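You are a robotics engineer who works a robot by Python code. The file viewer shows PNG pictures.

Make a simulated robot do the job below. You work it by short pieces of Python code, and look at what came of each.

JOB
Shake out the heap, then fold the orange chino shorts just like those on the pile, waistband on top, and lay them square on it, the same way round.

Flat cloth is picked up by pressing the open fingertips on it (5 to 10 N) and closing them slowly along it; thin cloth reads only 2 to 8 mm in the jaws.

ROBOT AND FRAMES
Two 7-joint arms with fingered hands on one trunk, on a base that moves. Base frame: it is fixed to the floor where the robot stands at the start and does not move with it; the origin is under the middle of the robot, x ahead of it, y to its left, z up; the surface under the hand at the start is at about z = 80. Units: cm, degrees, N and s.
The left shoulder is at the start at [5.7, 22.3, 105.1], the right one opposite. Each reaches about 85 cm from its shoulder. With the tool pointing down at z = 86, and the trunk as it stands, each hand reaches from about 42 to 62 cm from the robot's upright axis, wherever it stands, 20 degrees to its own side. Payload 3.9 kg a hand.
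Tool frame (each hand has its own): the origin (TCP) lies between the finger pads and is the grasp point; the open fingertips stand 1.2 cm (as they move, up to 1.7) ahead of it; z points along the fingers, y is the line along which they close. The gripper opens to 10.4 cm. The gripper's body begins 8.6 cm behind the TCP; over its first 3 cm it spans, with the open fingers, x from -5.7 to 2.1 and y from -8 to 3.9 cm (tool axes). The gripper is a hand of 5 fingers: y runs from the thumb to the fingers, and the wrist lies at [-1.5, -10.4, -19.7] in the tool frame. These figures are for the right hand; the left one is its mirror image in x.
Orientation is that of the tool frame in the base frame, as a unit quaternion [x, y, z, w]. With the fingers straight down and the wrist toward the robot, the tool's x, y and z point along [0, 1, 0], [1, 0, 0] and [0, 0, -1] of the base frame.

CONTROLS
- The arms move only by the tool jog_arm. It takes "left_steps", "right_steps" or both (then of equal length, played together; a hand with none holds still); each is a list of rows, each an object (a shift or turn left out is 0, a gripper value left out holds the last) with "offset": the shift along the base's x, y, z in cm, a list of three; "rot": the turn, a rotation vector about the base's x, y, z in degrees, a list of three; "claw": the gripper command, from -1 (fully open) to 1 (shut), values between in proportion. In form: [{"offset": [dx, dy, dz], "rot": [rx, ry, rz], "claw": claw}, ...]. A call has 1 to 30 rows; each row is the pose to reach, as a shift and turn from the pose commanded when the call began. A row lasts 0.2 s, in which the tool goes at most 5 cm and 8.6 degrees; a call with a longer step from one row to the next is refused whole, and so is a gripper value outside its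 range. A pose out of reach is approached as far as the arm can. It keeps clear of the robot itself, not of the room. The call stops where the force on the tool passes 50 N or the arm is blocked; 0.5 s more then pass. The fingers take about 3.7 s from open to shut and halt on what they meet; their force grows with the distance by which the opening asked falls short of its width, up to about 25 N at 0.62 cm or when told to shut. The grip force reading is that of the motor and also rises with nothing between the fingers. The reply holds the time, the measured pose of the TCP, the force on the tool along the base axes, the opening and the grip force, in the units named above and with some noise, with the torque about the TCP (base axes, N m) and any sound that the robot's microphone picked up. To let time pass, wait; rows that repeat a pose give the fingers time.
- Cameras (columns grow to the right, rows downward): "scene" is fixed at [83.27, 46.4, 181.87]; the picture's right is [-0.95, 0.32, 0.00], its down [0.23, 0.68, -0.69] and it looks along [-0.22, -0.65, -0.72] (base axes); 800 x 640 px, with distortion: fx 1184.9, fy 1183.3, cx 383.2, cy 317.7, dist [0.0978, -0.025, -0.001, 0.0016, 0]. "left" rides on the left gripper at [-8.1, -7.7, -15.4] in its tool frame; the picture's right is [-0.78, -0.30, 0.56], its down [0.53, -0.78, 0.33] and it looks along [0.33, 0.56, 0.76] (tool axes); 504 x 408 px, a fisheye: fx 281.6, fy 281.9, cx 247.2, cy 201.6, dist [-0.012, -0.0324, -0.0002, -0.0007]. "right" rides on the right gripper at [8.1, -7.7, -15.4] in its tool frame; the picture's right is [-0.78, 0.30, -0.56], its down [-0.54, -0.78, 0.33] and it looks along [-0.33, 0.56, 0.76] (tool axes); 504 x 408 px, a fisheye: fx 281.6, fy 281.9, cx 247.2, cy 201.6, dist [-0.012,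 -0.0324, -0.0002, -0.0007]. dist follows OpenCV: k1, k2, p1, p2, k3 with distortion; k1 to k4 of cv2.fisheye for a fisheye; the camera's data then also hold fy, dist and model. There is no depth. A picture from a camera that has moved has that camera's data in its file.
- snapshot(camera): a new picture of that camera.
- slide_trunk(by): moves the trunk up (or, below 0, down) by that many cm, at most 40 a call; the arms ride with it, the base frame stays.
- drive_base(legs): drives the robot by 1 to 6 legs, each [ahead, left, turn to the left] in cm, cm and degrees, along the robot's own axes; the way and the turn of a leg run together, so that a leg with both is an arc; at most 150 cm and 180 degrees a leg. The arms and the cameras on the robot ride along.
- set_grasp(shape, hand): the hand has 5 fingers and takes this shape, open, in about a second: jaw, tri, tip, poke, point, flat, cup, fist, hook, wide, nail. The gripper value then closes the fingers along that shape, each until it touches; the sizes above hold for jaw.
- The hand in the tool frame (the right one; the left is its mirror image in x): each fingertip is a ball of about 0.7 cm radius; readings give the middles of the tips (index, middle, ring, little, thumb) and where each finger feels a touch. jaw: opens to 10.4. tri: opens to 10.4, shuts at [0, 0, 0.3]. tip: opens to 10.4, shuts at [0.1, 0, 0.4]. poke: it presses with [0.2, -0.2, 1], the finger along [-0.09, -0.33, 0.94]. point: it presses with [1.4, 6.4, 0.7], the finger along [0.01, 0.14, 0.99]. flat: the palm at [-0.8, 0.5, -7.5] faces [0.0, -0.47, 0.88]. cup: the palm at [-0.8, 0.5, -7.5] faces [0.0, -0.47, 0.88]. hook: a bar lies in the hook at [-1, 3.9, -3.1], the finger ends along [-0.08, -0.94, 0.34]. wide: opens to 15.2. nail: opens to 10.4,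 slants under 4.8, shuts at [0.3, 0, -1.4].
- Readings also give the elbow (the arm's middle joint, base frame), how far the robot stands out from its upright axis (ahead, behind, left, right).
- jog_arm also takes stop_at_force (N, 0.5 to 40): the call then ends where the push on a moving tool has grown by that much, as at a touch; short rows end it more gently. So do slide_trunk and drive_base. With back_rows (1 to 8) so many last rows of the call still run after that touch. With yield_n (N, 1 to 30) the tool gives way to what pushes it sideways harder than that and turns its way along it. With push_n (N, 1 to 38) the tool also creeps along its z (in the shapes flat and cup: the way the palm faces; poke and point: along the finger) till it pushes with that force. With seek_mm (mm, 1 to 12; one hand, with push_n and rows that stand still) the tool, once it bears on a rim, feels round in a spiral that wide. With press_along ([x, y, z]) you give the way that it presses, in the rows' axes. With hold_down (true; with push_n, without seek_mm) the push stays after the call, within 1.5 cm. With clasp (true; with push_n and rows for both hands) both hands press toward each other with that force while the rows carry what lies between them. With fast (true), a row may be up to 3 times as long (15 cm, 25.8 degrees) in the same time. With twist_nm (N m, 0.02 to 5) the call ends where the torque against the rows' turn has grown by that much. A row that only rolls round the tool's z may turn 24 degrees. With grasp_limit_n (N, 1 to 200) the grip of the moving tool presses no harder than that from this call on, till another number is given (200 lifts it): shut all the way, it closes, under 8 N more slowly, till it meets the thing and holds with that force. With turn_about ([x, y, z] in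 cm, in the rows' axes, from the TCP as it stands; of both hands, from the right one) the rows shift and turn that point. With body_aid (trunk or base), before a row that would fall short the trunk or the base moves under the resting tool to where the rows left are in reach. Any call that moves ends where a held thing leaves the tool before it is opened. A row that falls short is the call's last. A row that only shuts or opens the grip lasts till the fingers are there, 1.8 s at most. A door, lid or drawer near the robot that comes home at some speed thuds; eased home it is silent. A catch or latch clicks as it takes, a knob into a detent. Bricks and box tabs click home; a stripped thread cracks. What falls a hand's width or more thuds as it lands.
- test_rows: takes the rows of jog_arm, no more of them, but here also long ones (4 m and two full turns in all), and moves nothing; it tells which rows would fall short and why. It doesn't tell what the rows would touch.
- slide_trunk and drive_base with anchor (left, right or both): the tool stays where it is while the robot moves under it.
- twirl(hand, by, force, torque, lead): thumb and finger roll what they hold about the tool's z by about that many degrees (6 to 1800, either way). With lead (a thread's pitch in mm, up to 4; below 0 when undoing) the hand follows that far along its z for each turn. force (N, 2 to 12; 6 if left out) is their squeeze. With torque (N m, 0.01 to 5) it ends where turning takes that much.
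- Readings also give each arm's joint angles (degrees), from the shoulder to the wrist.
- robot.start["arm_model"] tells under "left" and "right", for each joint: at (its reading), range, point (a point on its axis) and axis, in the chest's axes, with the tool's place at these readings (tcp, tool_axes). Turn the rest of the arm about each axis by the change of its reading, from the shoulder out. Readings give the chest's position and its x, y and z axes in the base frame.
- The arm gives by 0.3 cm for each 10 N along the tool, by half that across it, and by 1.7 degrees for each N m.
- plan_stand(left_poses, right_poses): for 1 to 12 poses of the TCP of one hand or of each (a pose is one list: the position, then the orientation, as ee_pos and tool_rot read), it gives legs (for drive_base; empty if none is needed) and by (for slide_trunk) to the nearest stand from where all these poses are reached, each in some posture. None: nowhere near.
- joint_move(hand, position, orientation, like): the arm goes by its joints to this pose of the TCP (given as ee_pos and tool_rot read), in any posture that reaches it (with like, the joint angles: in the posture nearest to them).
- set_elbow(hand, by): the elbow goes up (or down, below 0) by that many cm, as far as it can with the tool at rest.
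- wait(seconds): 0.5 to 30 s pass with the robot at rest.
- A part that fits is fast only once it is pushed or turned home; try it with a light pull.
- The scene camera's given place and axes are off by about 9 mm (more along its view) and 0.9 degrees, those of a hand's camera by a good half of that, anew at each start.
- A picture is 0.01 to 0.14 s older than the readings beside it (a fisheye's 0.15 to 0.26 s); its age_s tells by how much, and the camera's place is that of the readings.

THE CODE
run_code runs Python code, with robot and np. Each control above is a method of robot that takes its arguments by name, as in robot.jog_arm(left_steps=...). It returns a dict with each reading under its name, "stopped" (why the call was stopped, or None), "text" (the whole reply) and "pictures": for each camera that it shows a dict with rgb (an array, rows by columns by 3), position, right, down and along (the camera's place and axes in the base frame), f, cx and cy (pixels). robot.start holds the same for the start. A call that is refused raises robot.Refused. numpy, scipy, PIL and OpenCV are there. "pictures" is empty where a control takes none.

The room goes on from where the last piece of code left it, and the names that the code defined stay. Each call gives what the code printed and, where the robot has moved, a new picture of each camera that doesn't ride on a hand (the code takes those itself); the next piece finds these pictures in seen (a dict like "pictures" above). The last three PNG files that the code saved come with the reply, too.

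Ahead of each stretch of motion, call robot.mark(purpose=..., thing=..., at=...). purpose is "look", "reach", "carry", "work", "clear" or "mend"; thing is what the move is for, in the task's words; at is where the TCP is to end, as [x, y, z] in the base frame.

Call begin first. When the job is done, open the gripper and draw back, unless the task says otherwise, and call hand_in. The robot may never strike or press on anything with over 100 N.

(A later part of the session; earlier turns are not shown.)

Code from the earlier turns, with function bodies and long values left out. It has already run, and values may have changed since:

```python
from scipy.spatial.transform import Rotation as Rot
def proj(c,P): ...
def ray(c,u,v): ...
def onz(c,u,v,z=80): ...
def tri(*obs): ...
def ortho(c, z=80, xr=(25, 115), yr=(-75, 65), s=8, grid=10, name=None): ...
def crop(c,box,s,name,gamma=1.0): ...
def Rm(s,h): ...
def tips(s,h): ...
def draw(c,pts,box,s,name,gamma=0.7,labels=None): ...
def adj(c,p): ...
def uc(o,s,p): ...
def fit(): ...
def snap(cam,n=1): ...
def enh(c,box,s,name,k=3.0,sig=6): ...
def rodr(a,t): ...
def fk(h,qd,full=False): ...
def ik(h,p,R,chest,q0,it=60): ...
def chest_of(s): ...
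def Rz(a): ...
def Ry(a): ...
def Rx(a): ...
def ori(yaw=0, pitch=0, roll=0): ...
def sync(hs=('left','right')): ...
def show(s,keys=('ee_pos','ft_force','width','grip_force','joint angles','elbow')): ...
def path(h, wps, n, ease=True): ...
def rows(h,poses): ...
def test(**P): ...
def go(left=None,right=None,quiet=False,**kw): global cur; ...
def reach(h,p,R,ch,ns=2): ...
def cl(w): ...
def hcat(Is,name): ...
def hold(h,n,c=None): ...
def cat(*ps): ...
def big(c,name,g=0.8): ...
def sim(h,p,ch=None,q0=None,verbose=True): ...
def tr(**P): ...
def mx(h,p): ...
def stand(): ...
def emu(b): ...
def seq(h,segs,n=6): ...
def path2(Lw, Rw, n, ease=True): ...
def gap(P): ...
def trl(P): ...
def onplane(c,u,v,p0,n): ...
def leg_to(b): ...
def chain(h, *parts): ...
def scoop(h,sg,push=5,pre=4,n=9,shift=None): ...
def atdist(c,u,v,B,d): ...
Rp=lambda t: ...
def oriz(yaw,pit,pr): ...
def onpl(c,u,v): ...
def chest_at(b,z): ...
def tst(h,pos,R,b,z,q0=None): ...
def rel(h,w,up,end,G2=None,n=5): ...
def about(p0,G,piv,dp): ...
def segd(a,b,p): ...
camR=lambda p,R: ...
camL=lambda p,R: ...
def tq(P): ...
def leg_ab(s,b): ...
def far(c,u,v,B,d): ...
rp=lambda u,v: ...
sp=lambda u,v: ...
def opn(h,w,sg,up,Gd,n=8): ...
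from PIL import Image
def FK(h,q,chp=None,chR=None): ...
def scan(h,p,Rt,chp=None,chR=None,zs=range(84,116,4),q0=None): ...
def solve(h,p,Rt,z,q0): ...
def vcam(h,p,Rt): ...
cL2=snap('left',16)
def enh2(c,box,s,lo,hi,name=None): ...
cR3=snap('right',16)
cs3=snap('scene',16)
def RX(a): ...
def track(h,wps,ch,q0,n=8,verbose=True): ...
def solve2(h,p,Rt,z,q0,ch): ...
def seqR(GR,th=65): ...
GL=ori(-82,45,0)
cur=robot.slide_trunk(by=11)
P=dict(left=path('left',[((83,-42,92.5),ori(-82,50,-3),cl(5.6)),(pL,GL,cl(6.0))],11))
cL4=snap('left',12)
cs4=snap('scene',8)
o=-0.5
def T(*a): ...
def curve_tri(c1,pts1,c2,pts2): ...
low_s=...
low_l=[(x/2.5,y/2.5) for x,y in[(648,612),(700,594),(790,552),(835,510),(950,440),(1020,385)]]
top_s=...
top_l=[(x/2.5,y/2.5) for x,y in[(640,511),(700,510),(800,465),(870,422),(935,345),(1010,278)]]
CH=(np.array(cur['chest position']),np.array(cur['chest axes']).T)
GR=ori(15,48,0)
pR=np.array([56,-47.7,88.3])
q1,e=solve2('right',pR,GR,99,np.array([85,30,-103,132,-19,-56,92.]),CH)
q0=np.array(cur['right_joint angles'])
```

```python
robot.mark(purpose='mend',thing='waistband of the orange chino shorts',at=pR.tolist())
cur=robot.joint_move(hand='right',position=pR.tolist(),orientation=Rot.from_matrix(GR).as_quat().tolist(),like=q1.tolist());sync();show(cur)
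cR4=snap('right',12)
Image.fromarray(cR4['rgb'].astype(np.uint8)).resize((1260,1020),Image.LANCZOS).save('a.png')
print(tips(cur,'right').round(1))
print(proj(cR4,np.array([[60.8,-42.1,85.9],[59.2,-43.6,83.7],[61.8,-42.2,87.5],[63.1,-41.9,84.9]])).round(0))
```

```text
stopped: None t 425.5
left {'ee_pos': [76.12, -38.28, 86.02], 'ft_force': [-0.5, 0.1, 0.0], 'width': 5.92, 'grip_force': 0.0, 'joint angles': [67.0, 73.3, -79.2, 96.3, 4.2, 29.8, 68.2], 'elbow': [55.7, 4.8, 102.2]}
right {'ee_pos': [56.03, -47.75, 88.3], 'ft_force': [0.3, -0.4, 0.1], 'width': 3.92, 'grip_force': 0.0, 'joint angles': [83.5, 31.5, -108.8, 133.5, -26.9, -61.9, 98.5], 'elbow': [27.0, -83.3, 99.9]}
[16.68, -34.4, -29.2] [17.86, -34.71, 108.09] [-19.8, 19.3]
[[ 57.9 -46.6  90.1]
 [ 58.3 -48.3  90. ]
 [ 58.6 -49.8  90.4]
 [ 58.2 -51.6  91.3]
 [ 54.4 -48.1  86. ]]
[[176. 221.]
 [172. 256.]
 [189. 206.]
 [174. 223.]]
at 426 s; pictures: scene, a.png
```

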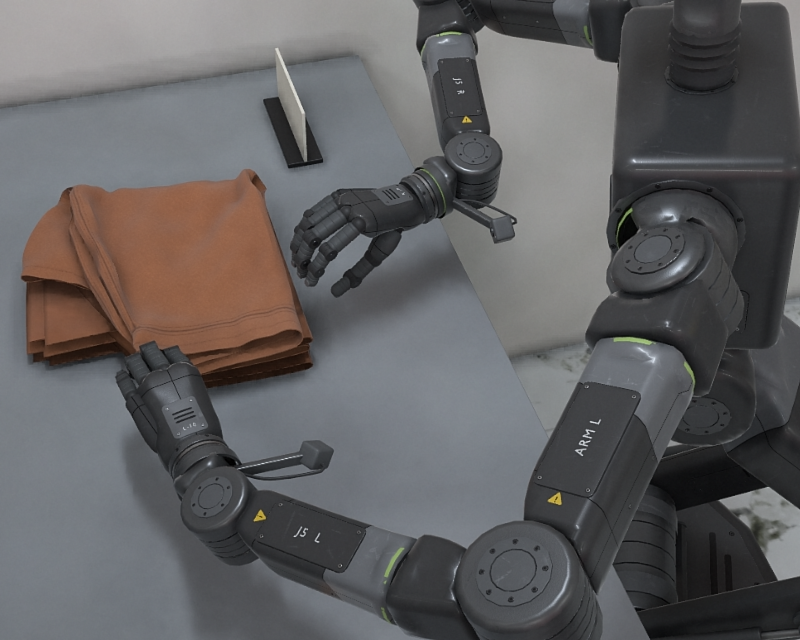

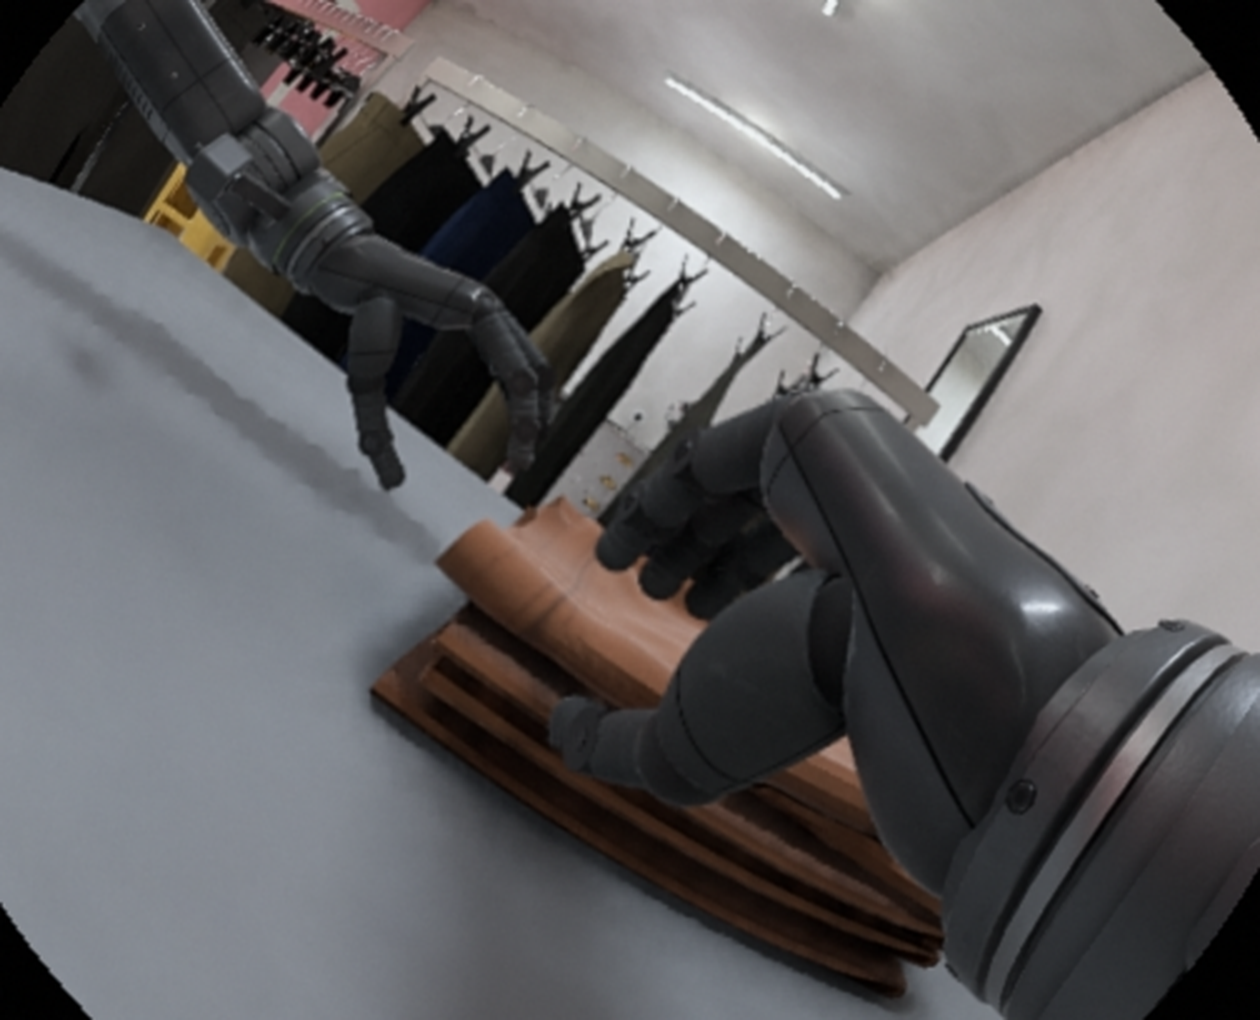

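```python
pL1=np.array([76.4,-46.0,85.85]);pR1=np.array([62.1,-45.5,87.2])
robot.mark(purpose='mend',thing='waistband of the orange chino shorts',at=pL1.tolist())
P=path2([((76.3,-42,85.85),GL,cl(6.6)),(pL1,GL,cl(6.6))],[((59.3,-46.3,87.35),GR,cl(5.0)),(pR1,GR,cl(5.0))],9)
print(tq(P))
go(**P,stop_at_force=4)
print(tips(cur,'left').round(1)[[0,4]],tips(cur,'right').round(1)[[0,4]])
cL5=snap('left',8);cR5=snap('right',8)
hcat([enh2(cL5,(190,150,350,340),5,0,200),enh2(cR5,(150,170,330,360),5,0,200)],'a.png')
Image.fromarray(cL5['rgb'].astype(np.uint8)).resize((1260,1020),Image.LANCZOS).save('b.png')
```

```text
OK
stopped: None t 429.2
left {'ee_pos': [76.42, -46.04, 85.84], 'ft_force': [-0.5, 0.2, -0.1], 'width': 6.51, 'grip_force': 0.1, 'joint angles': [71.5, 62.5, -81.7, 93.8, 0.3, 21.2, 72.3], 'elbow': [59.1, -0.1, 100.5]}
right {'ee_pos': [61.99, -45.44, 87.21], 'ft_force': [-2.4, 1.2, 0.5], 'width': 4.94, 'grip_force': 0.2, 'joint angles': [82.9, 22.8, -105.9, 120.9, -23.9, -57.8, 99.7], 'elbow': [30.9, -80.2, 99.3]}
[16.68, -34.4, -29.2] [17.84, -34.69, 108.13] [-19.8, 19.3]
[[ 76.2 -49.3  88.3]
 [ 76.1 -43.3  82.7]] [[ 64.2 -44.2  89.2]
 [ 60.  -45.9  84.5]]
at 429 s; pictures: scene, a.png, b.png
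```

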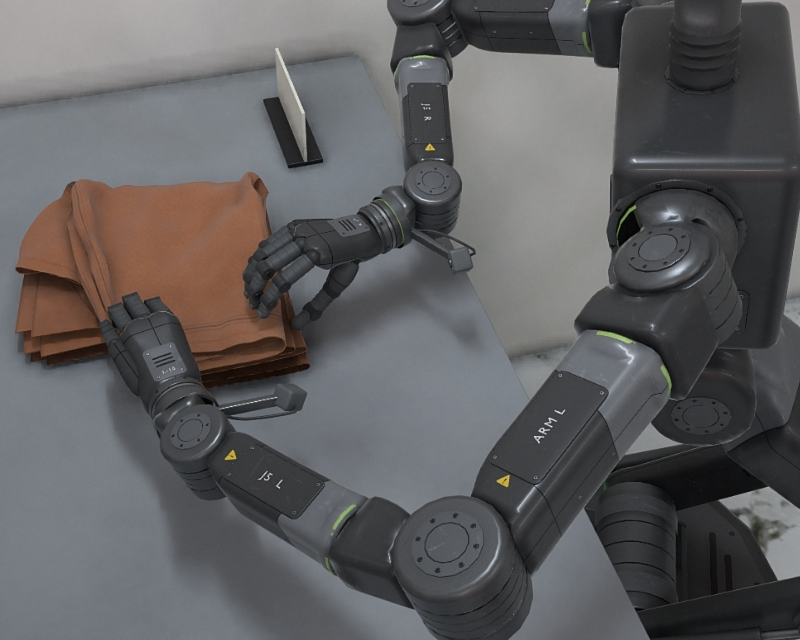

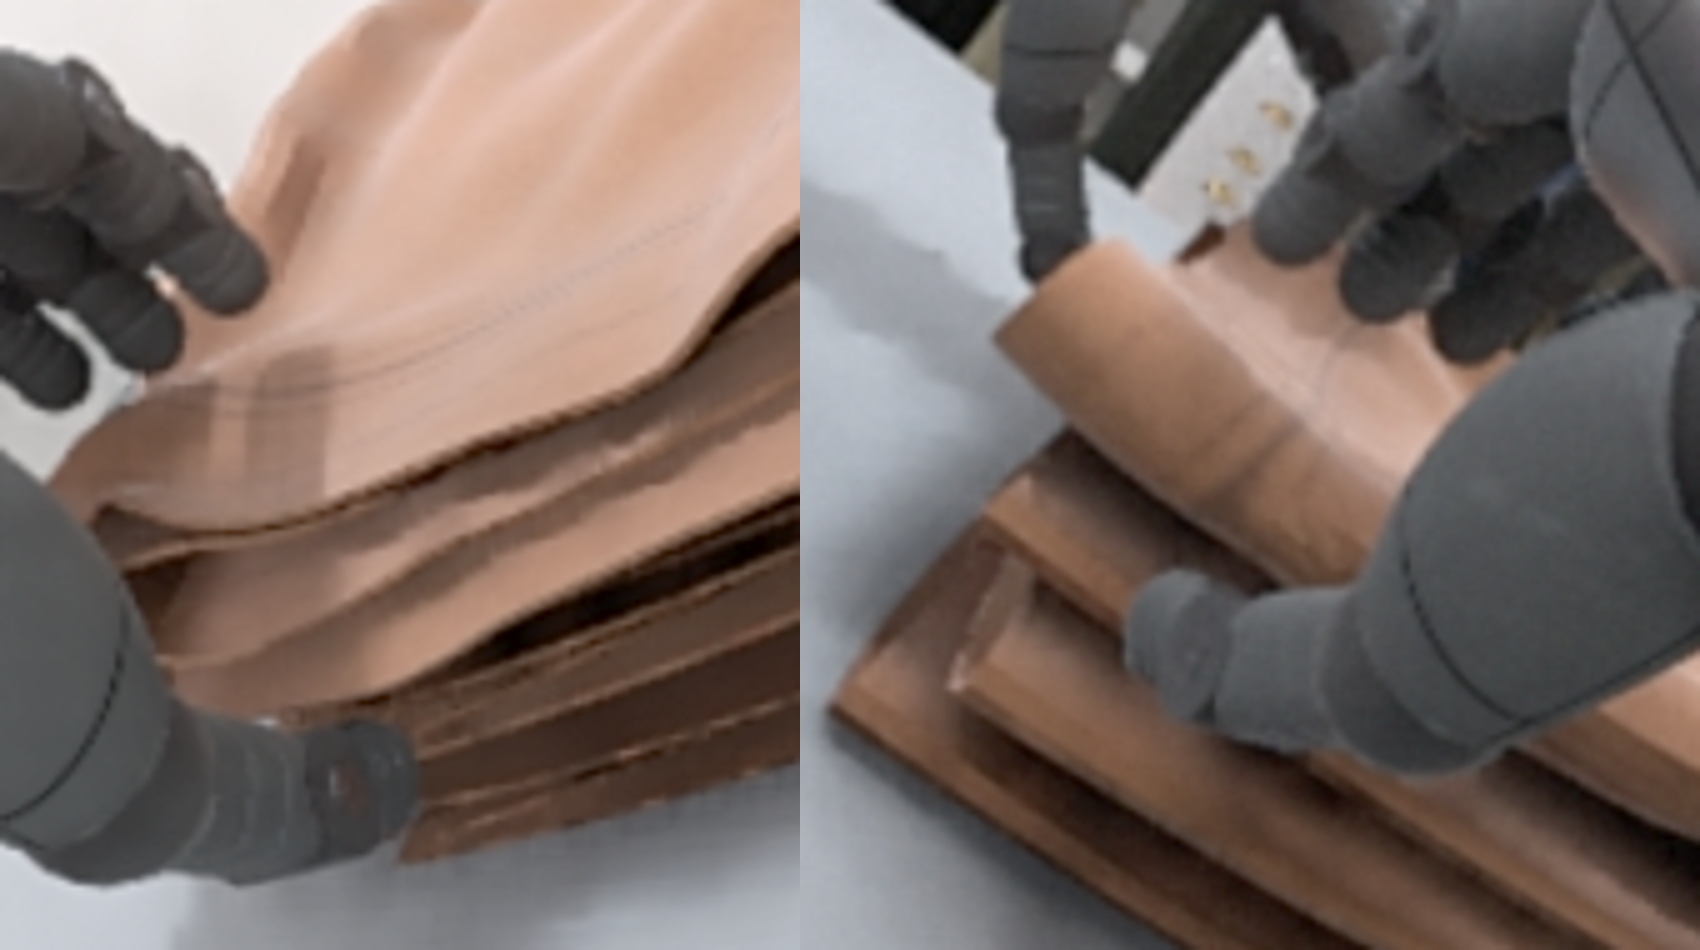

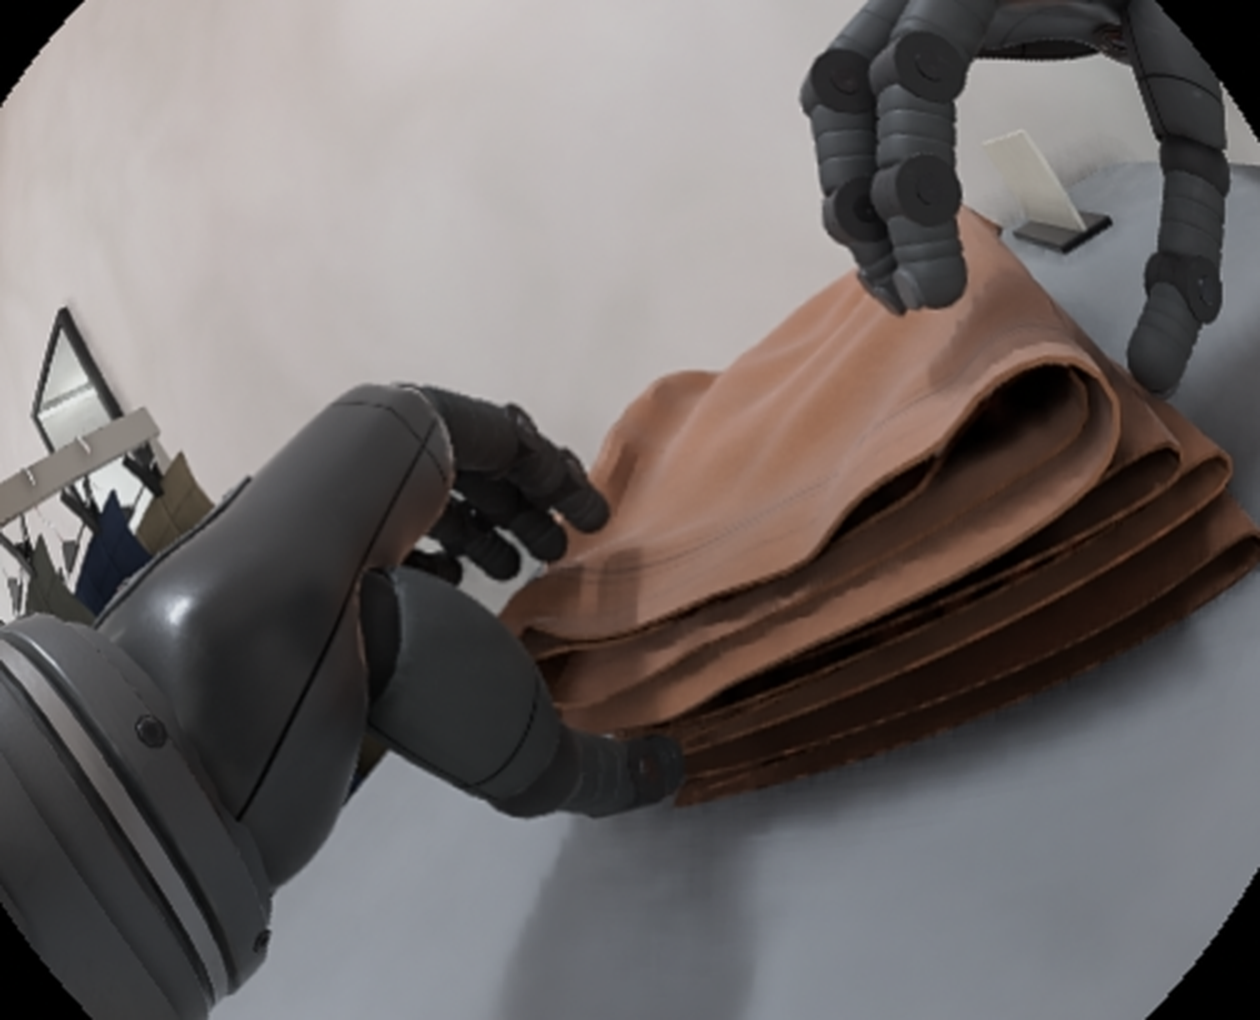

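```python
cs5=snap('scene',12)
A_=enh2(cs4,(0,160,340,410),3,10,170);B_=enh2(cs5,(0,160,340,410),3,10,170)
hcat([A_,B_],'a.png')
print('nose',T((cL5,1120/2.5,418/2.5),(cR5,150+195/5,170+338/5)))
print('pile near top',T((cL5,1180/2.5,455/2.5),(cR5,150+182/5,170+515/5)))
print('pile near 2nd',T((cL5,1230/2.5,465/2.5),(cR5,150+152/5,170+688/5)))
print(cur['text'][-900:])
```

```text
nose (array([ 62.9, -41.7,  85.8]), [0.22, 0.22])
pile near top (array([ 61.6, -43. ,  83.8]), [0.12, 0.12])
pile near 2nd (array([ 60. , -44. ,  82.1]), [0.16, 0.16])
.3]
left_elbow: [59.1, -0.1, 100.5]
right_ee_pos: [61.99, -45.44, 87.21]
right_tool_rot: [0.558, 0.725, 0.321, 0.247]
right_ft_force: [-2.4, 1.2, 0.5]
right_torque: [0.05, 0.09, 0.03]
right_width: 4.94
right_grip_force: 0.2
right_shape: jaw
right_fingertips: [[0.66, 3.14, 0.47], [-1.12, 3.18, 0.46], [-2.75, 3.18, 0.13], [-4.32, 3.51, -1.27], [0.03, -3.35, 0.29]]
right_touch: [-, -, -, -, [-0.44, -3.42, 1.06]]
right_joint angles: [82.9, 22.8, -105.9, 120.9, -23.9, -57.8, 99.7]
right_elbow: [30.9, -80.2, 99.3]
left joints allow a turn about the tool's z of: [280.0, -190.0]
right joints allow a turn about the tool's z of: [100.0, -220.0]
trunk travel left (down, up): [-19.8, 19.3]
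robot x, y, heading: [16.68, -34.4, -29.2]
stands out: [63.0, 42.0, 57.0, 40.0]
chest position: [17.84, -34.69, 108.13]
chest axes: [[0.8649, -0.4835, -0.1349], [0.4878, 0.873, -0.0014], [0.1184, -0.0646, 0.9909]]
at 429 s; pictures: none, as the robot has not moved
```

```python
I=Image.new('RGB',(2040,750));I.paste(A_,(0,0));I.paste(B_,(1020,0));I.save('d.png')
enh2(cs5,(0,300,140,390),9,10,150,'e.png')
```

```text
at 429 s; pictures: e.png
```

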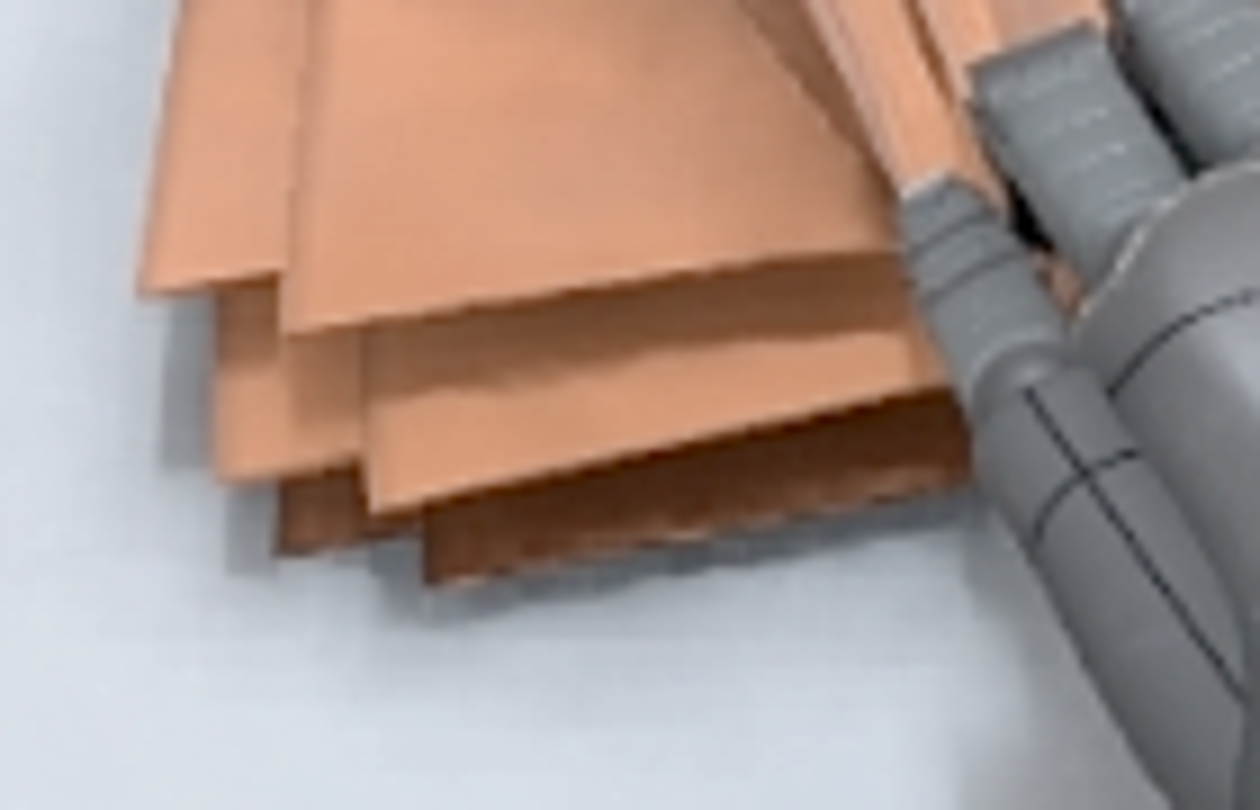

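View /workdir/runs/start0/d.png

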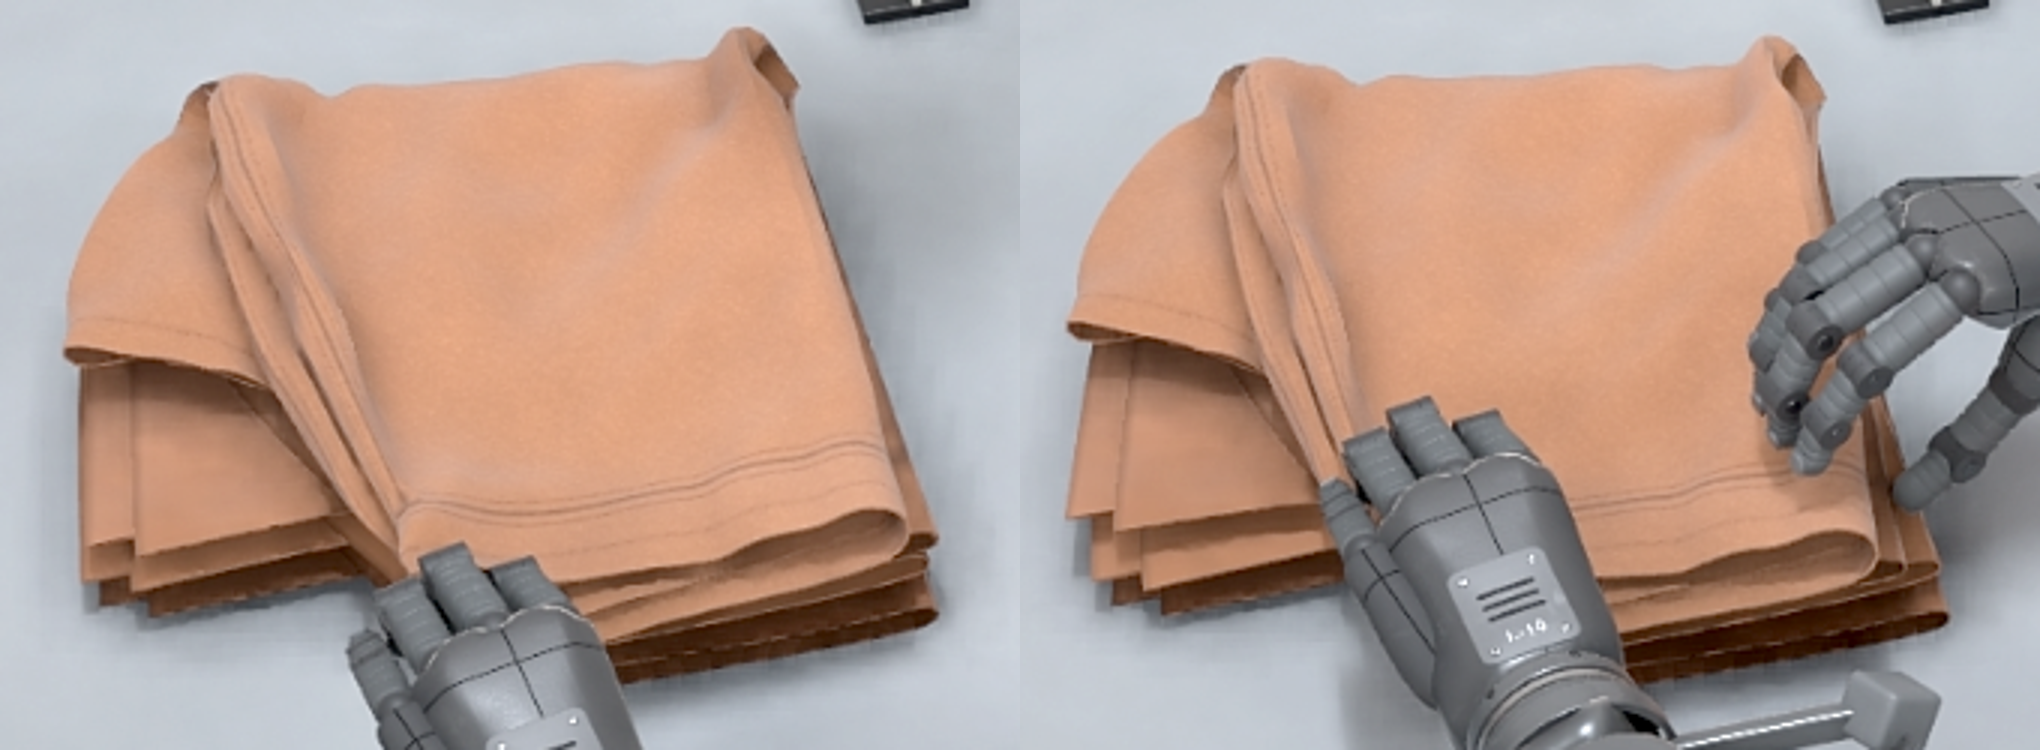

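```python
def rowsof(h,L): return [(np.array(p,float),Rt,c) for p,Rt,c in L]
Lr=[((76.9,-46.2,86.0),6.5),((77.7,-46.5,86.2),6.5),((78.3,-46.7,86.4),6.5),((78.3,-46.9,87.0),6.5),((78.3,-47.1,87.55),6.3)]
Rr_=[((61.9,-45.45,87.7),4.95),((62.1,-45.4,87.95),4.95),((63.0,-45.3,87.9),4.95),((63.8,-45.2,87.85),4.95),((64.4,-45.1,87.8),4.95)]
n=13
for i in range(1,n+1):
    s_=i/n;s2=max(0,i-2)/(n-2)
    Lr.append(((78.3,-47.1-0.25*s_,87.55-0.3*s2),max(0,6.3*(1-s_))))
    Rr_.append(((64.4+0.6*s_,-45.1-0.1*s_,87.8-1.35*s2),max(0,4.95*(1-s_))))
Lr+= [Lr[-1]]*2;Rr_+=[Rr_[-1]]*2
P=dict(left=[(np.array(p),GL,cl(w) if w>0 else 1.0) for p,w in Lr],right=[(np.array(p),GR,cl(w) if w>0 else 1.0) for p,w in Rr_])
print(type(path('left',[(pL1,GL)],2)[0]),[type(x) for x in path('left',[(pL1,GL)],2)[0]],cl(0),cl(10.4))
print(tq(P))
```

```text
<class 'tuple'> [<class 'numpy.ndarray'>, <class 'numpy.ndarray'>, <class 'numpy.float64'>] 1.0 -1.0
OK
at 429 s; pictures: scene
```

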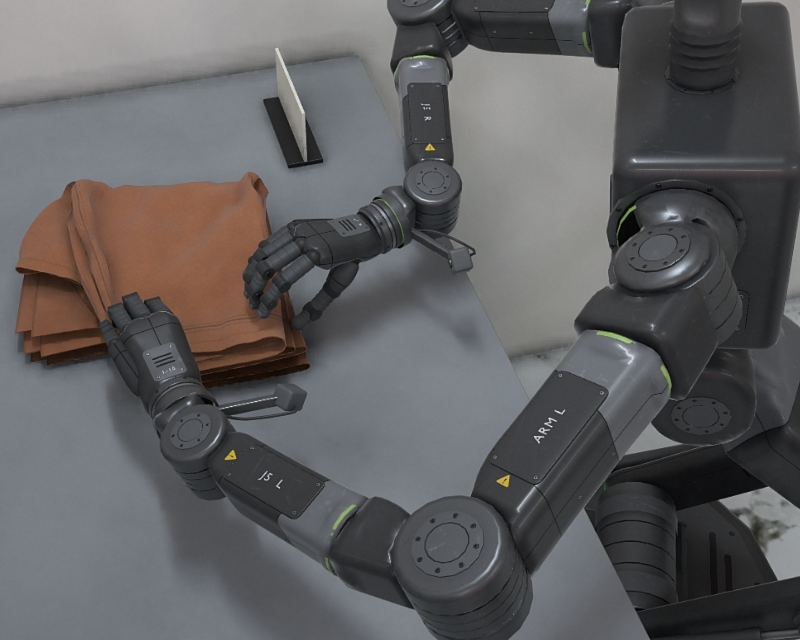

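```python
robot.mark(purpose='mend',thing='waistband of the orange chino shorts',at=[78.3,-47.35,87.25])
go(left=P['left'][:5],right=P['right'][:5])
print(cur['left_touch'] if 'left_touch' in cur else None,cur.get('right_touch'))
print(tips(cur,'left').round(1)[[0,4]],tips(cur,'right').round(1)[[0,4]])
cL6=snap('left',8);cR6=snap('right',8)
Image.fromarray(cL6['rgb'].astype(np.uint8)).resize((1260,1020),Image.LANCZOS).save('a.png')
enh2(cR6,(130,150,330,360),5,0,200,'b.png')
```

```text
stopped: None t 430.8
left {'ee_pos': [78.31, -47.14, 87.53], 'ft_force': [-0.5, 0.2, -0.2], 'width': 6.2, 'grip_force': 0.0, 'joint angles': [76.8, 60.3, -84.5, 90.1, -1.6, 22.5, 76.7], 'elbow': [60.1, -1.5, 101.4]}
right {'ee_pos': [64.4, -45.11, 88.01], 'ft_force': [-0.6, -0.8, 2.6], 'width': 4.84, 'grip_force': 0.0, 'joint angles': [84.7, 20.4, -104.7, 116.8, -21.6, -55.5, 100.0], 'elbow': [32.2, -79.4, 100.1]}
[16.68, -34.4, -29.2] [17.87, -34.73, 108.09] [-19.8, 19.3]
None [None, None, None, None, [0.41, -3.41, 1.13]]
[[ 78.1 -50.2  90. ]
 [ 77.9 -44.6  84.6]] [[ 66.6 -43.8  90. ]
 [ 62.6 -45.5  85.5]]
at 431 s; pictures: scene, a.png, b.png
```

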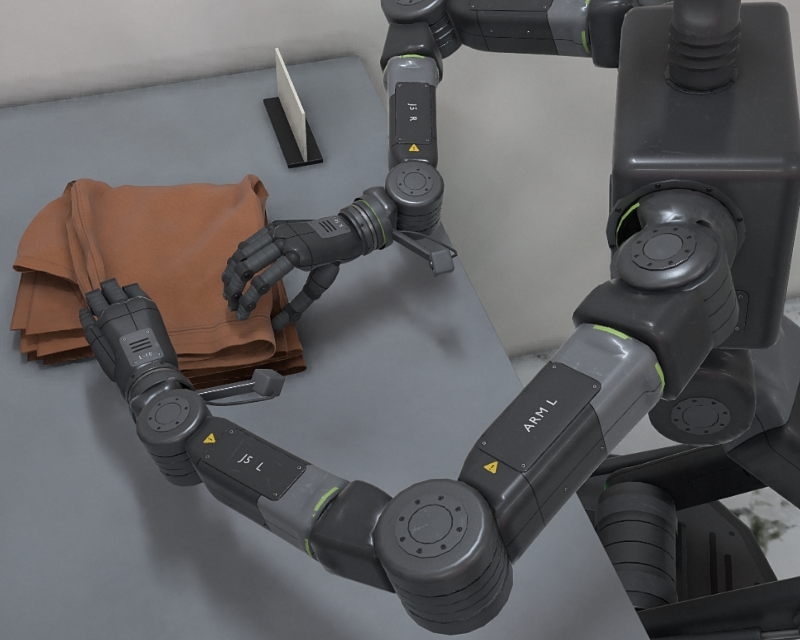

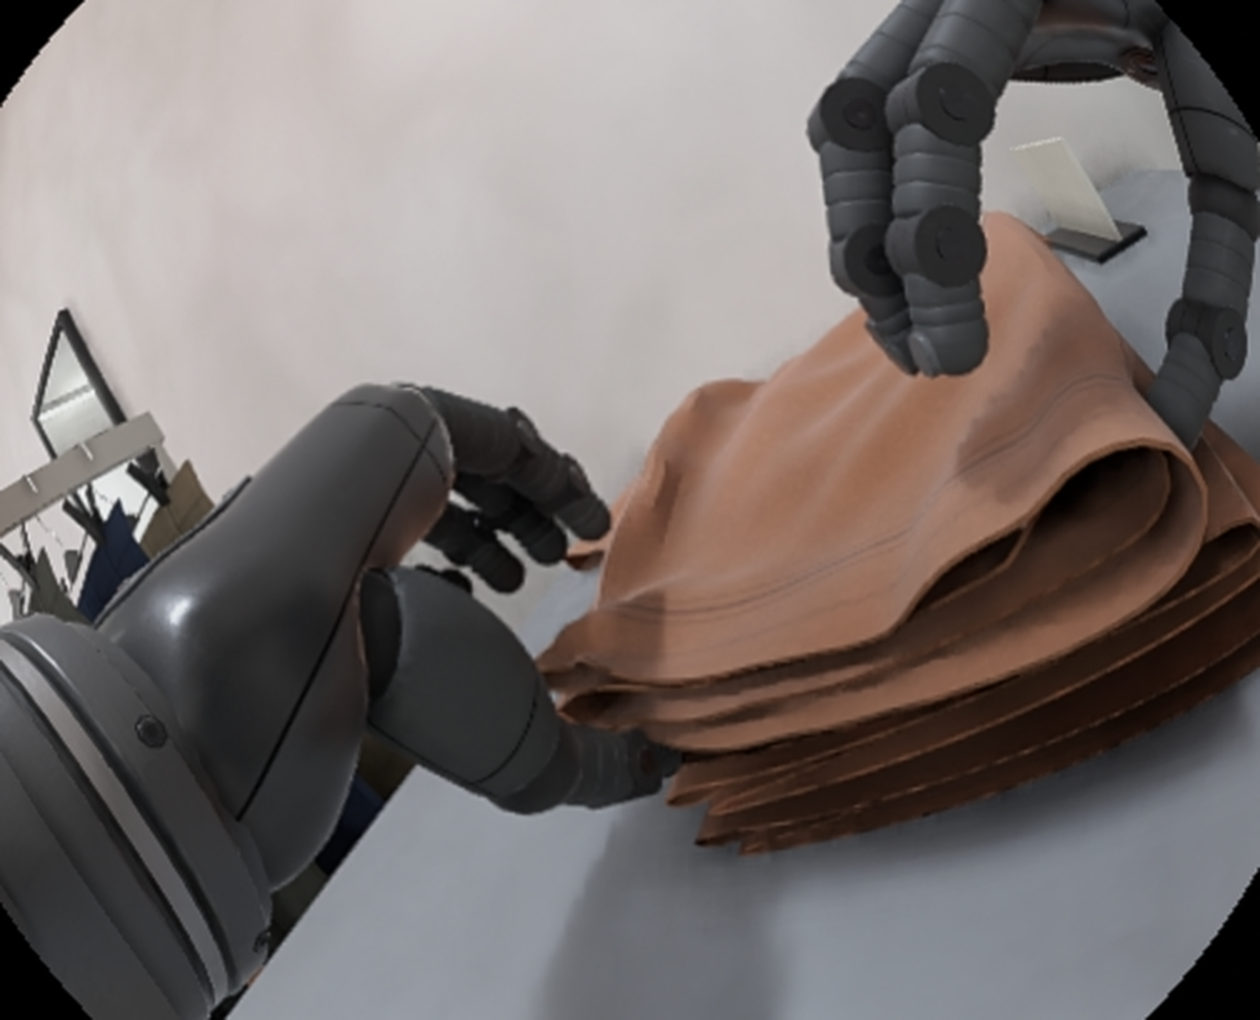

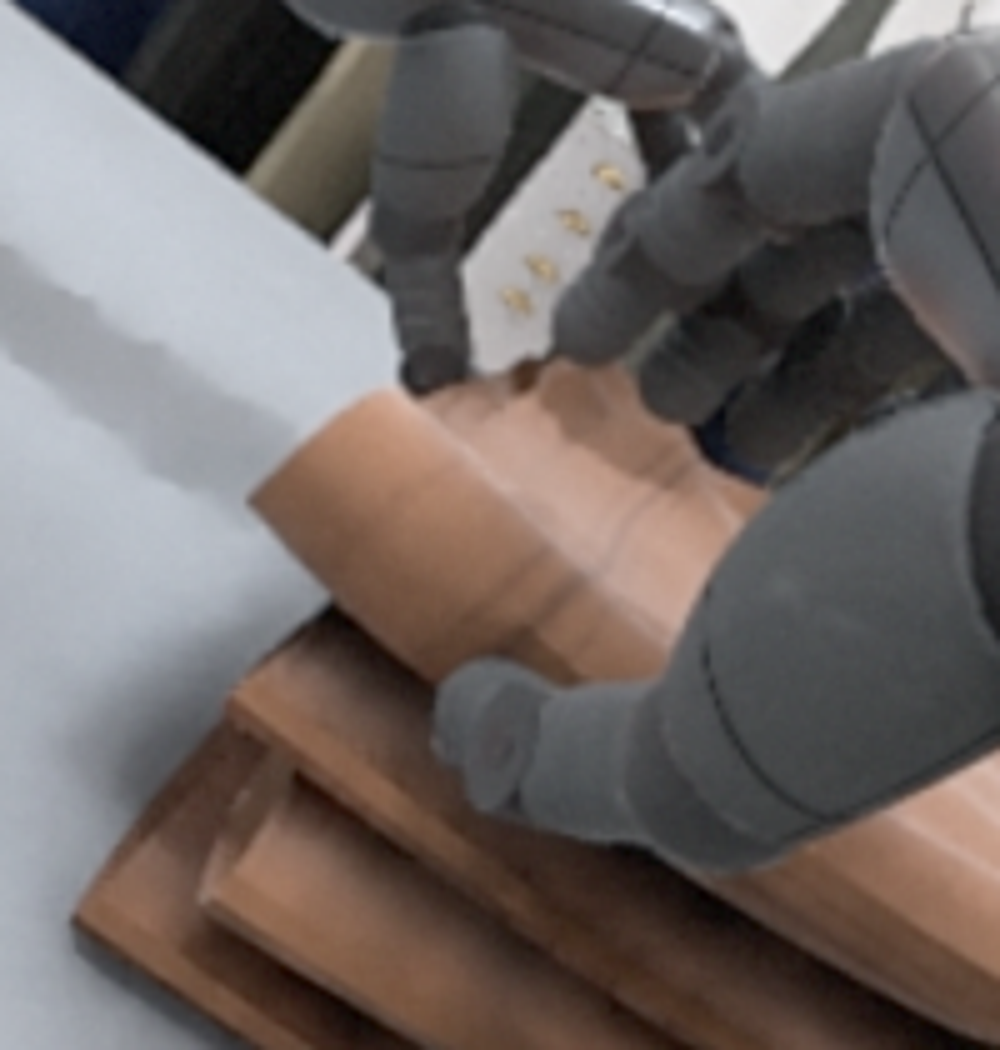

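```python
Lr=[((78.5,-47.2,87.8),6.2)];Rr_=[((64.4,-45.1,88.35),4.85)]
n=12
for i in range(1,n+1):
    s_=i/n;s2=max(0,i-2)/(n-2)
    Lr.append(((78.5+0.3*s_,-47.2-0.45*s_,87.85-0.15*s2),max(0,6.2*(1-s_))))
    Rr_.append(((64.4+1.4*min(1,s_*1.5),-45.1-0.1*s_,88.4-1.45*s2),max(0,4.85*(1-s_))))
Lr+= [Lr[-1]]*2;Rr_+=[Rr_[-1]]*2
P=dict(left=[(np.array(p),GL,cl(w)) for p,w in Lr],right=[(np.array(p),GR,cl(w)) for p,w in Rr_])
go(**P)
print(cur.get('left_touch'),cur.get('right_touch'))
cL7=snap('left',8);cR7=snap('right',8)
Image.fromarray(cL7['rgb'].astype(np.uint8)).resize((1260,1020),Image.LANCZOS).save('a.png')
enh2(cR7,(130,150,330,360),5,0,200,'b.png')
```

```text
stopped: None t 434.3
left {'ee_pos': [78.84, -47.65, 87.75], 'ft_force': [-0.5, 0.5, 0.3], 'width': 0.0, 'grip_force': 25.5, 'joint angles': [77.5, 59.1, -84.9, 88.6, -1.9, 22.8, 77.4], 'elbow': [60.41, -2.1, 101.5]}
right {'ee_pos': [65.8, -45.19, 86.97], 'ft_force': [0.2, -0.2, 0.3], 'width': 1.03, 'grip_force': 24.9, 'joint angles': [83.6, 19.3, -104.7, 113.0, -23.1, -53.2, 101.3], 'elbow': [32.4, -78.9, 99.5]}
[16.68, -34.4, -29.2] [17.9, -34.72, 108.15] [-19.8, 19.3]
None None
at 435 s; pictures: scene, a.png, b.png
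```

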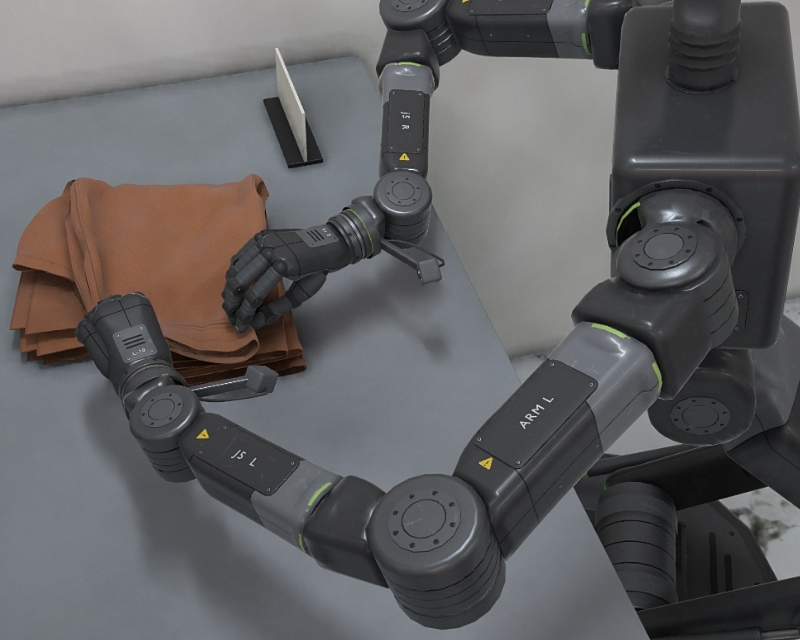

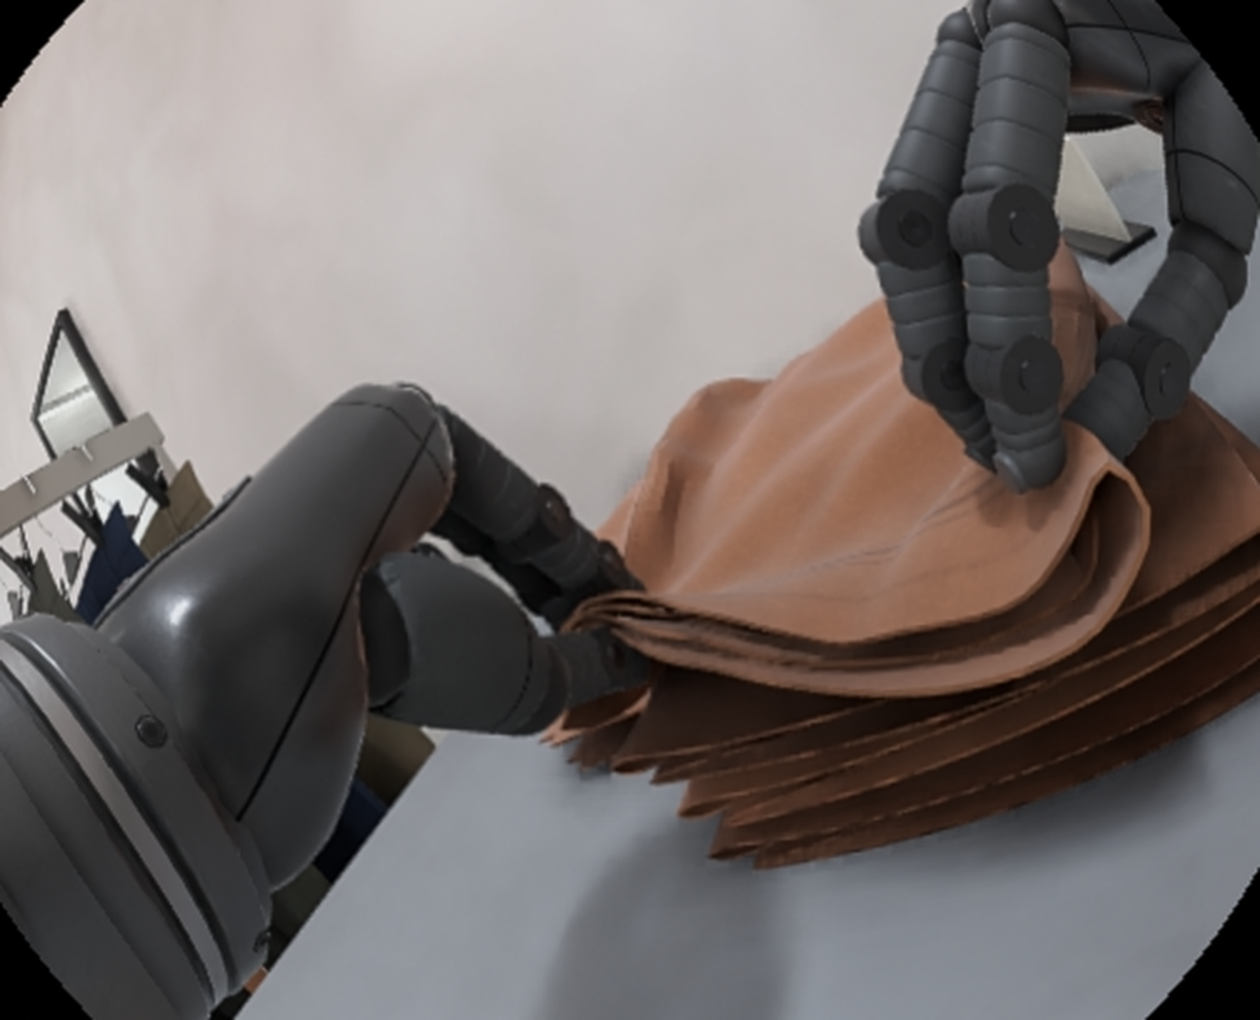

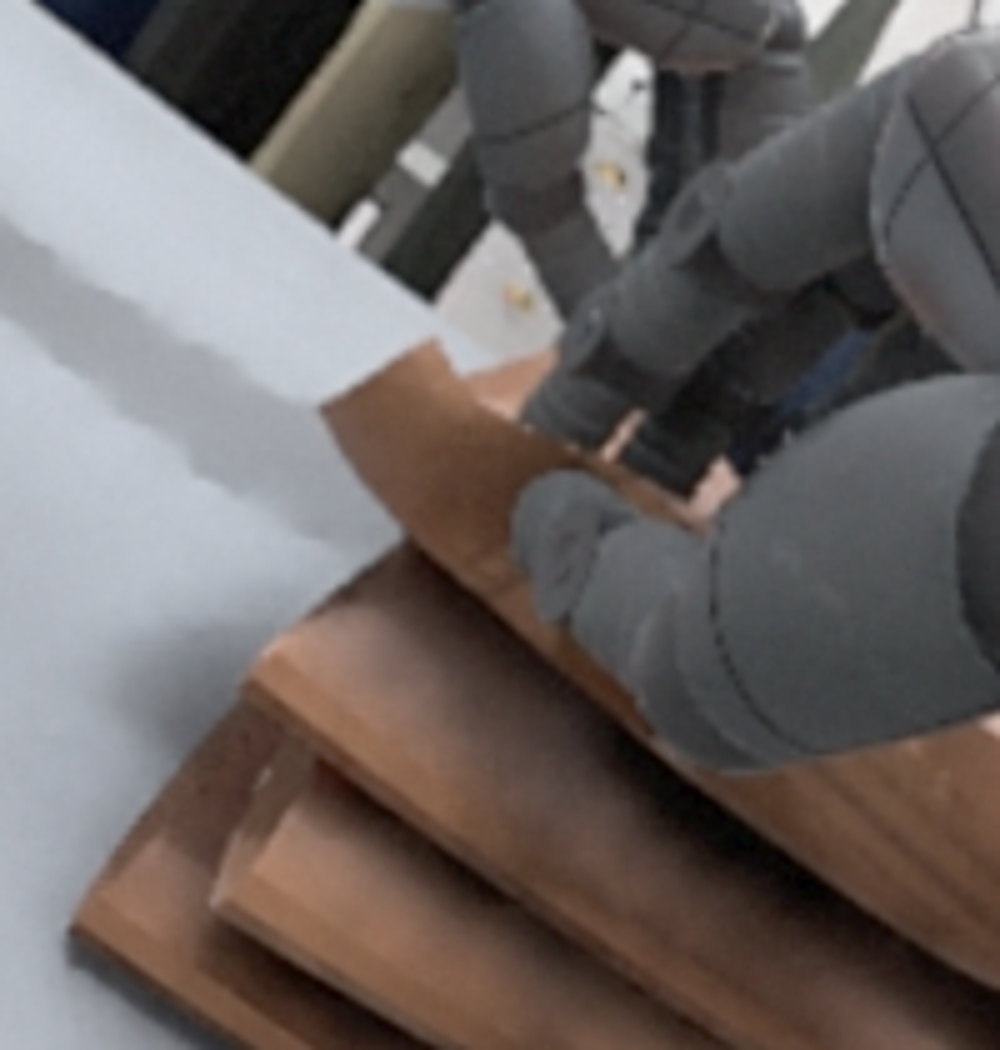

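```python
Lw=[((78.8,-51,95),RX(6)@GL),((78,-59,108),RX(14)@GL),((77.6,-59,121),RX(18)@GL),((77.5,-54,132.5),RX(18)@GL)]
Rw=[((64.6,-48.8,94.6),RX(22)@GR),((63.2,-57.2,108),RX(55)@GR),((62.6,-57.4,121),RX(70)@GR),((62.5,-52.4,132.5),RX(72)@GR)]
P=path2(Lw,Rw,22)
print(tq(P),mx('left',P['left']),mx('right',P['right']))
sim('left',P['left']);sim('right',P['right'])
```

```text
OK (np.float64(3.4211868331335027), np.float64(1.4669028879275152)) (np.float64(3.418551414322873), np.float64(6.050974412701016))
   left [ 148.   19. -128.   39.   -9.   64.  138.] err 0.0 elbow [ 55. -19. 131.] wrist [ 76. -36. 145.]
   right [114.  33. -69. 115.  27. -49. 145.] err 0.0 elbow [ 26. -83. 116.] wrist [ 42. -60. 127.]
at 435 s; pictures: scene
```

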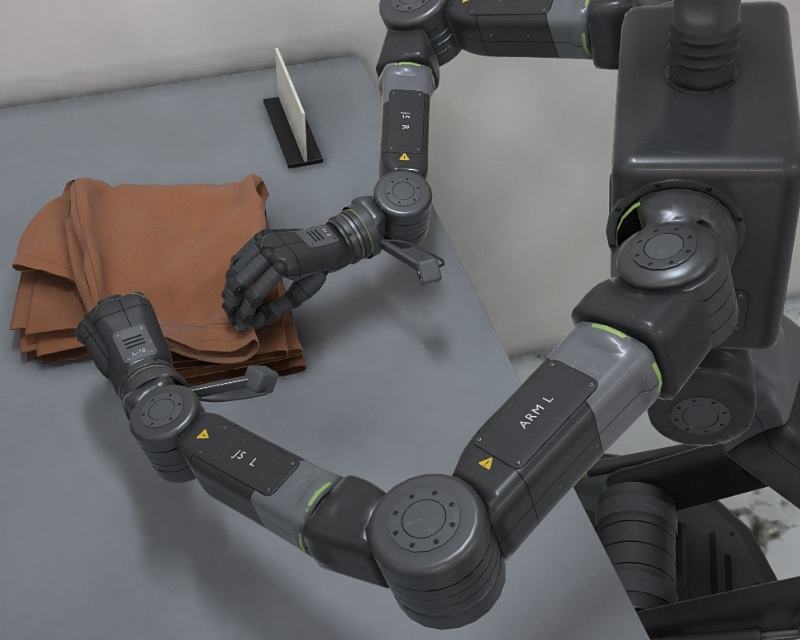

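```python
robot.mark(purpose='mend',thing='orange chino shorts',at=[77.5,-54,132.5])
go(**P)
cs8=snap('scene',8);cL8=snap('left',6);cR8=snap('right',6)
Image.fromarray(cs8['rgb'].astype(np.uint8)).crop((0,0,400,420)).resize((1200,1260),Image.LANCZOS).save('a.png')
Image.fromarray(cL8['rgb'].astype(np.uint8)).resize((1008,816),Image.LANCZOS).save('b.png')
Image.fromarray(cR8['rgb'].astype(np.uint8)).resize((1008,816),Image.LANCZOS).save('c.png')
```

```text
stopped: None t 439.4
left {'ee_pos': [77.6, -54.07, 132.55], 'ft_force': [-1.8, 0.4, -1.3], 'width': 0.0, 'grip_force': 25.3, 'joint angles': [146.7, 20.5, -123.2, 38.2, -13.9, 65.0, 139.7], 'elbow': [55.6, -19.1, 130.3]}
right {'ee_pos': [62.56, -52.41, 132.44], 'ft_force': [2.0, -1.0, -1.4], 'width': 0.49, 'grip_force': 25.0, 'joint angles': [114.5, 31.9, -68.9, 114.5, 27.0, -49.7, 144.8], 'elbow': [26.5, -83.3, 116.4]}
[16.68, -34.4, -29.2] [17.95, -34.88, 107.92] [-19.8, 19.3]
at 443 s; pictures: scene, a.png, b.png, c.png
```

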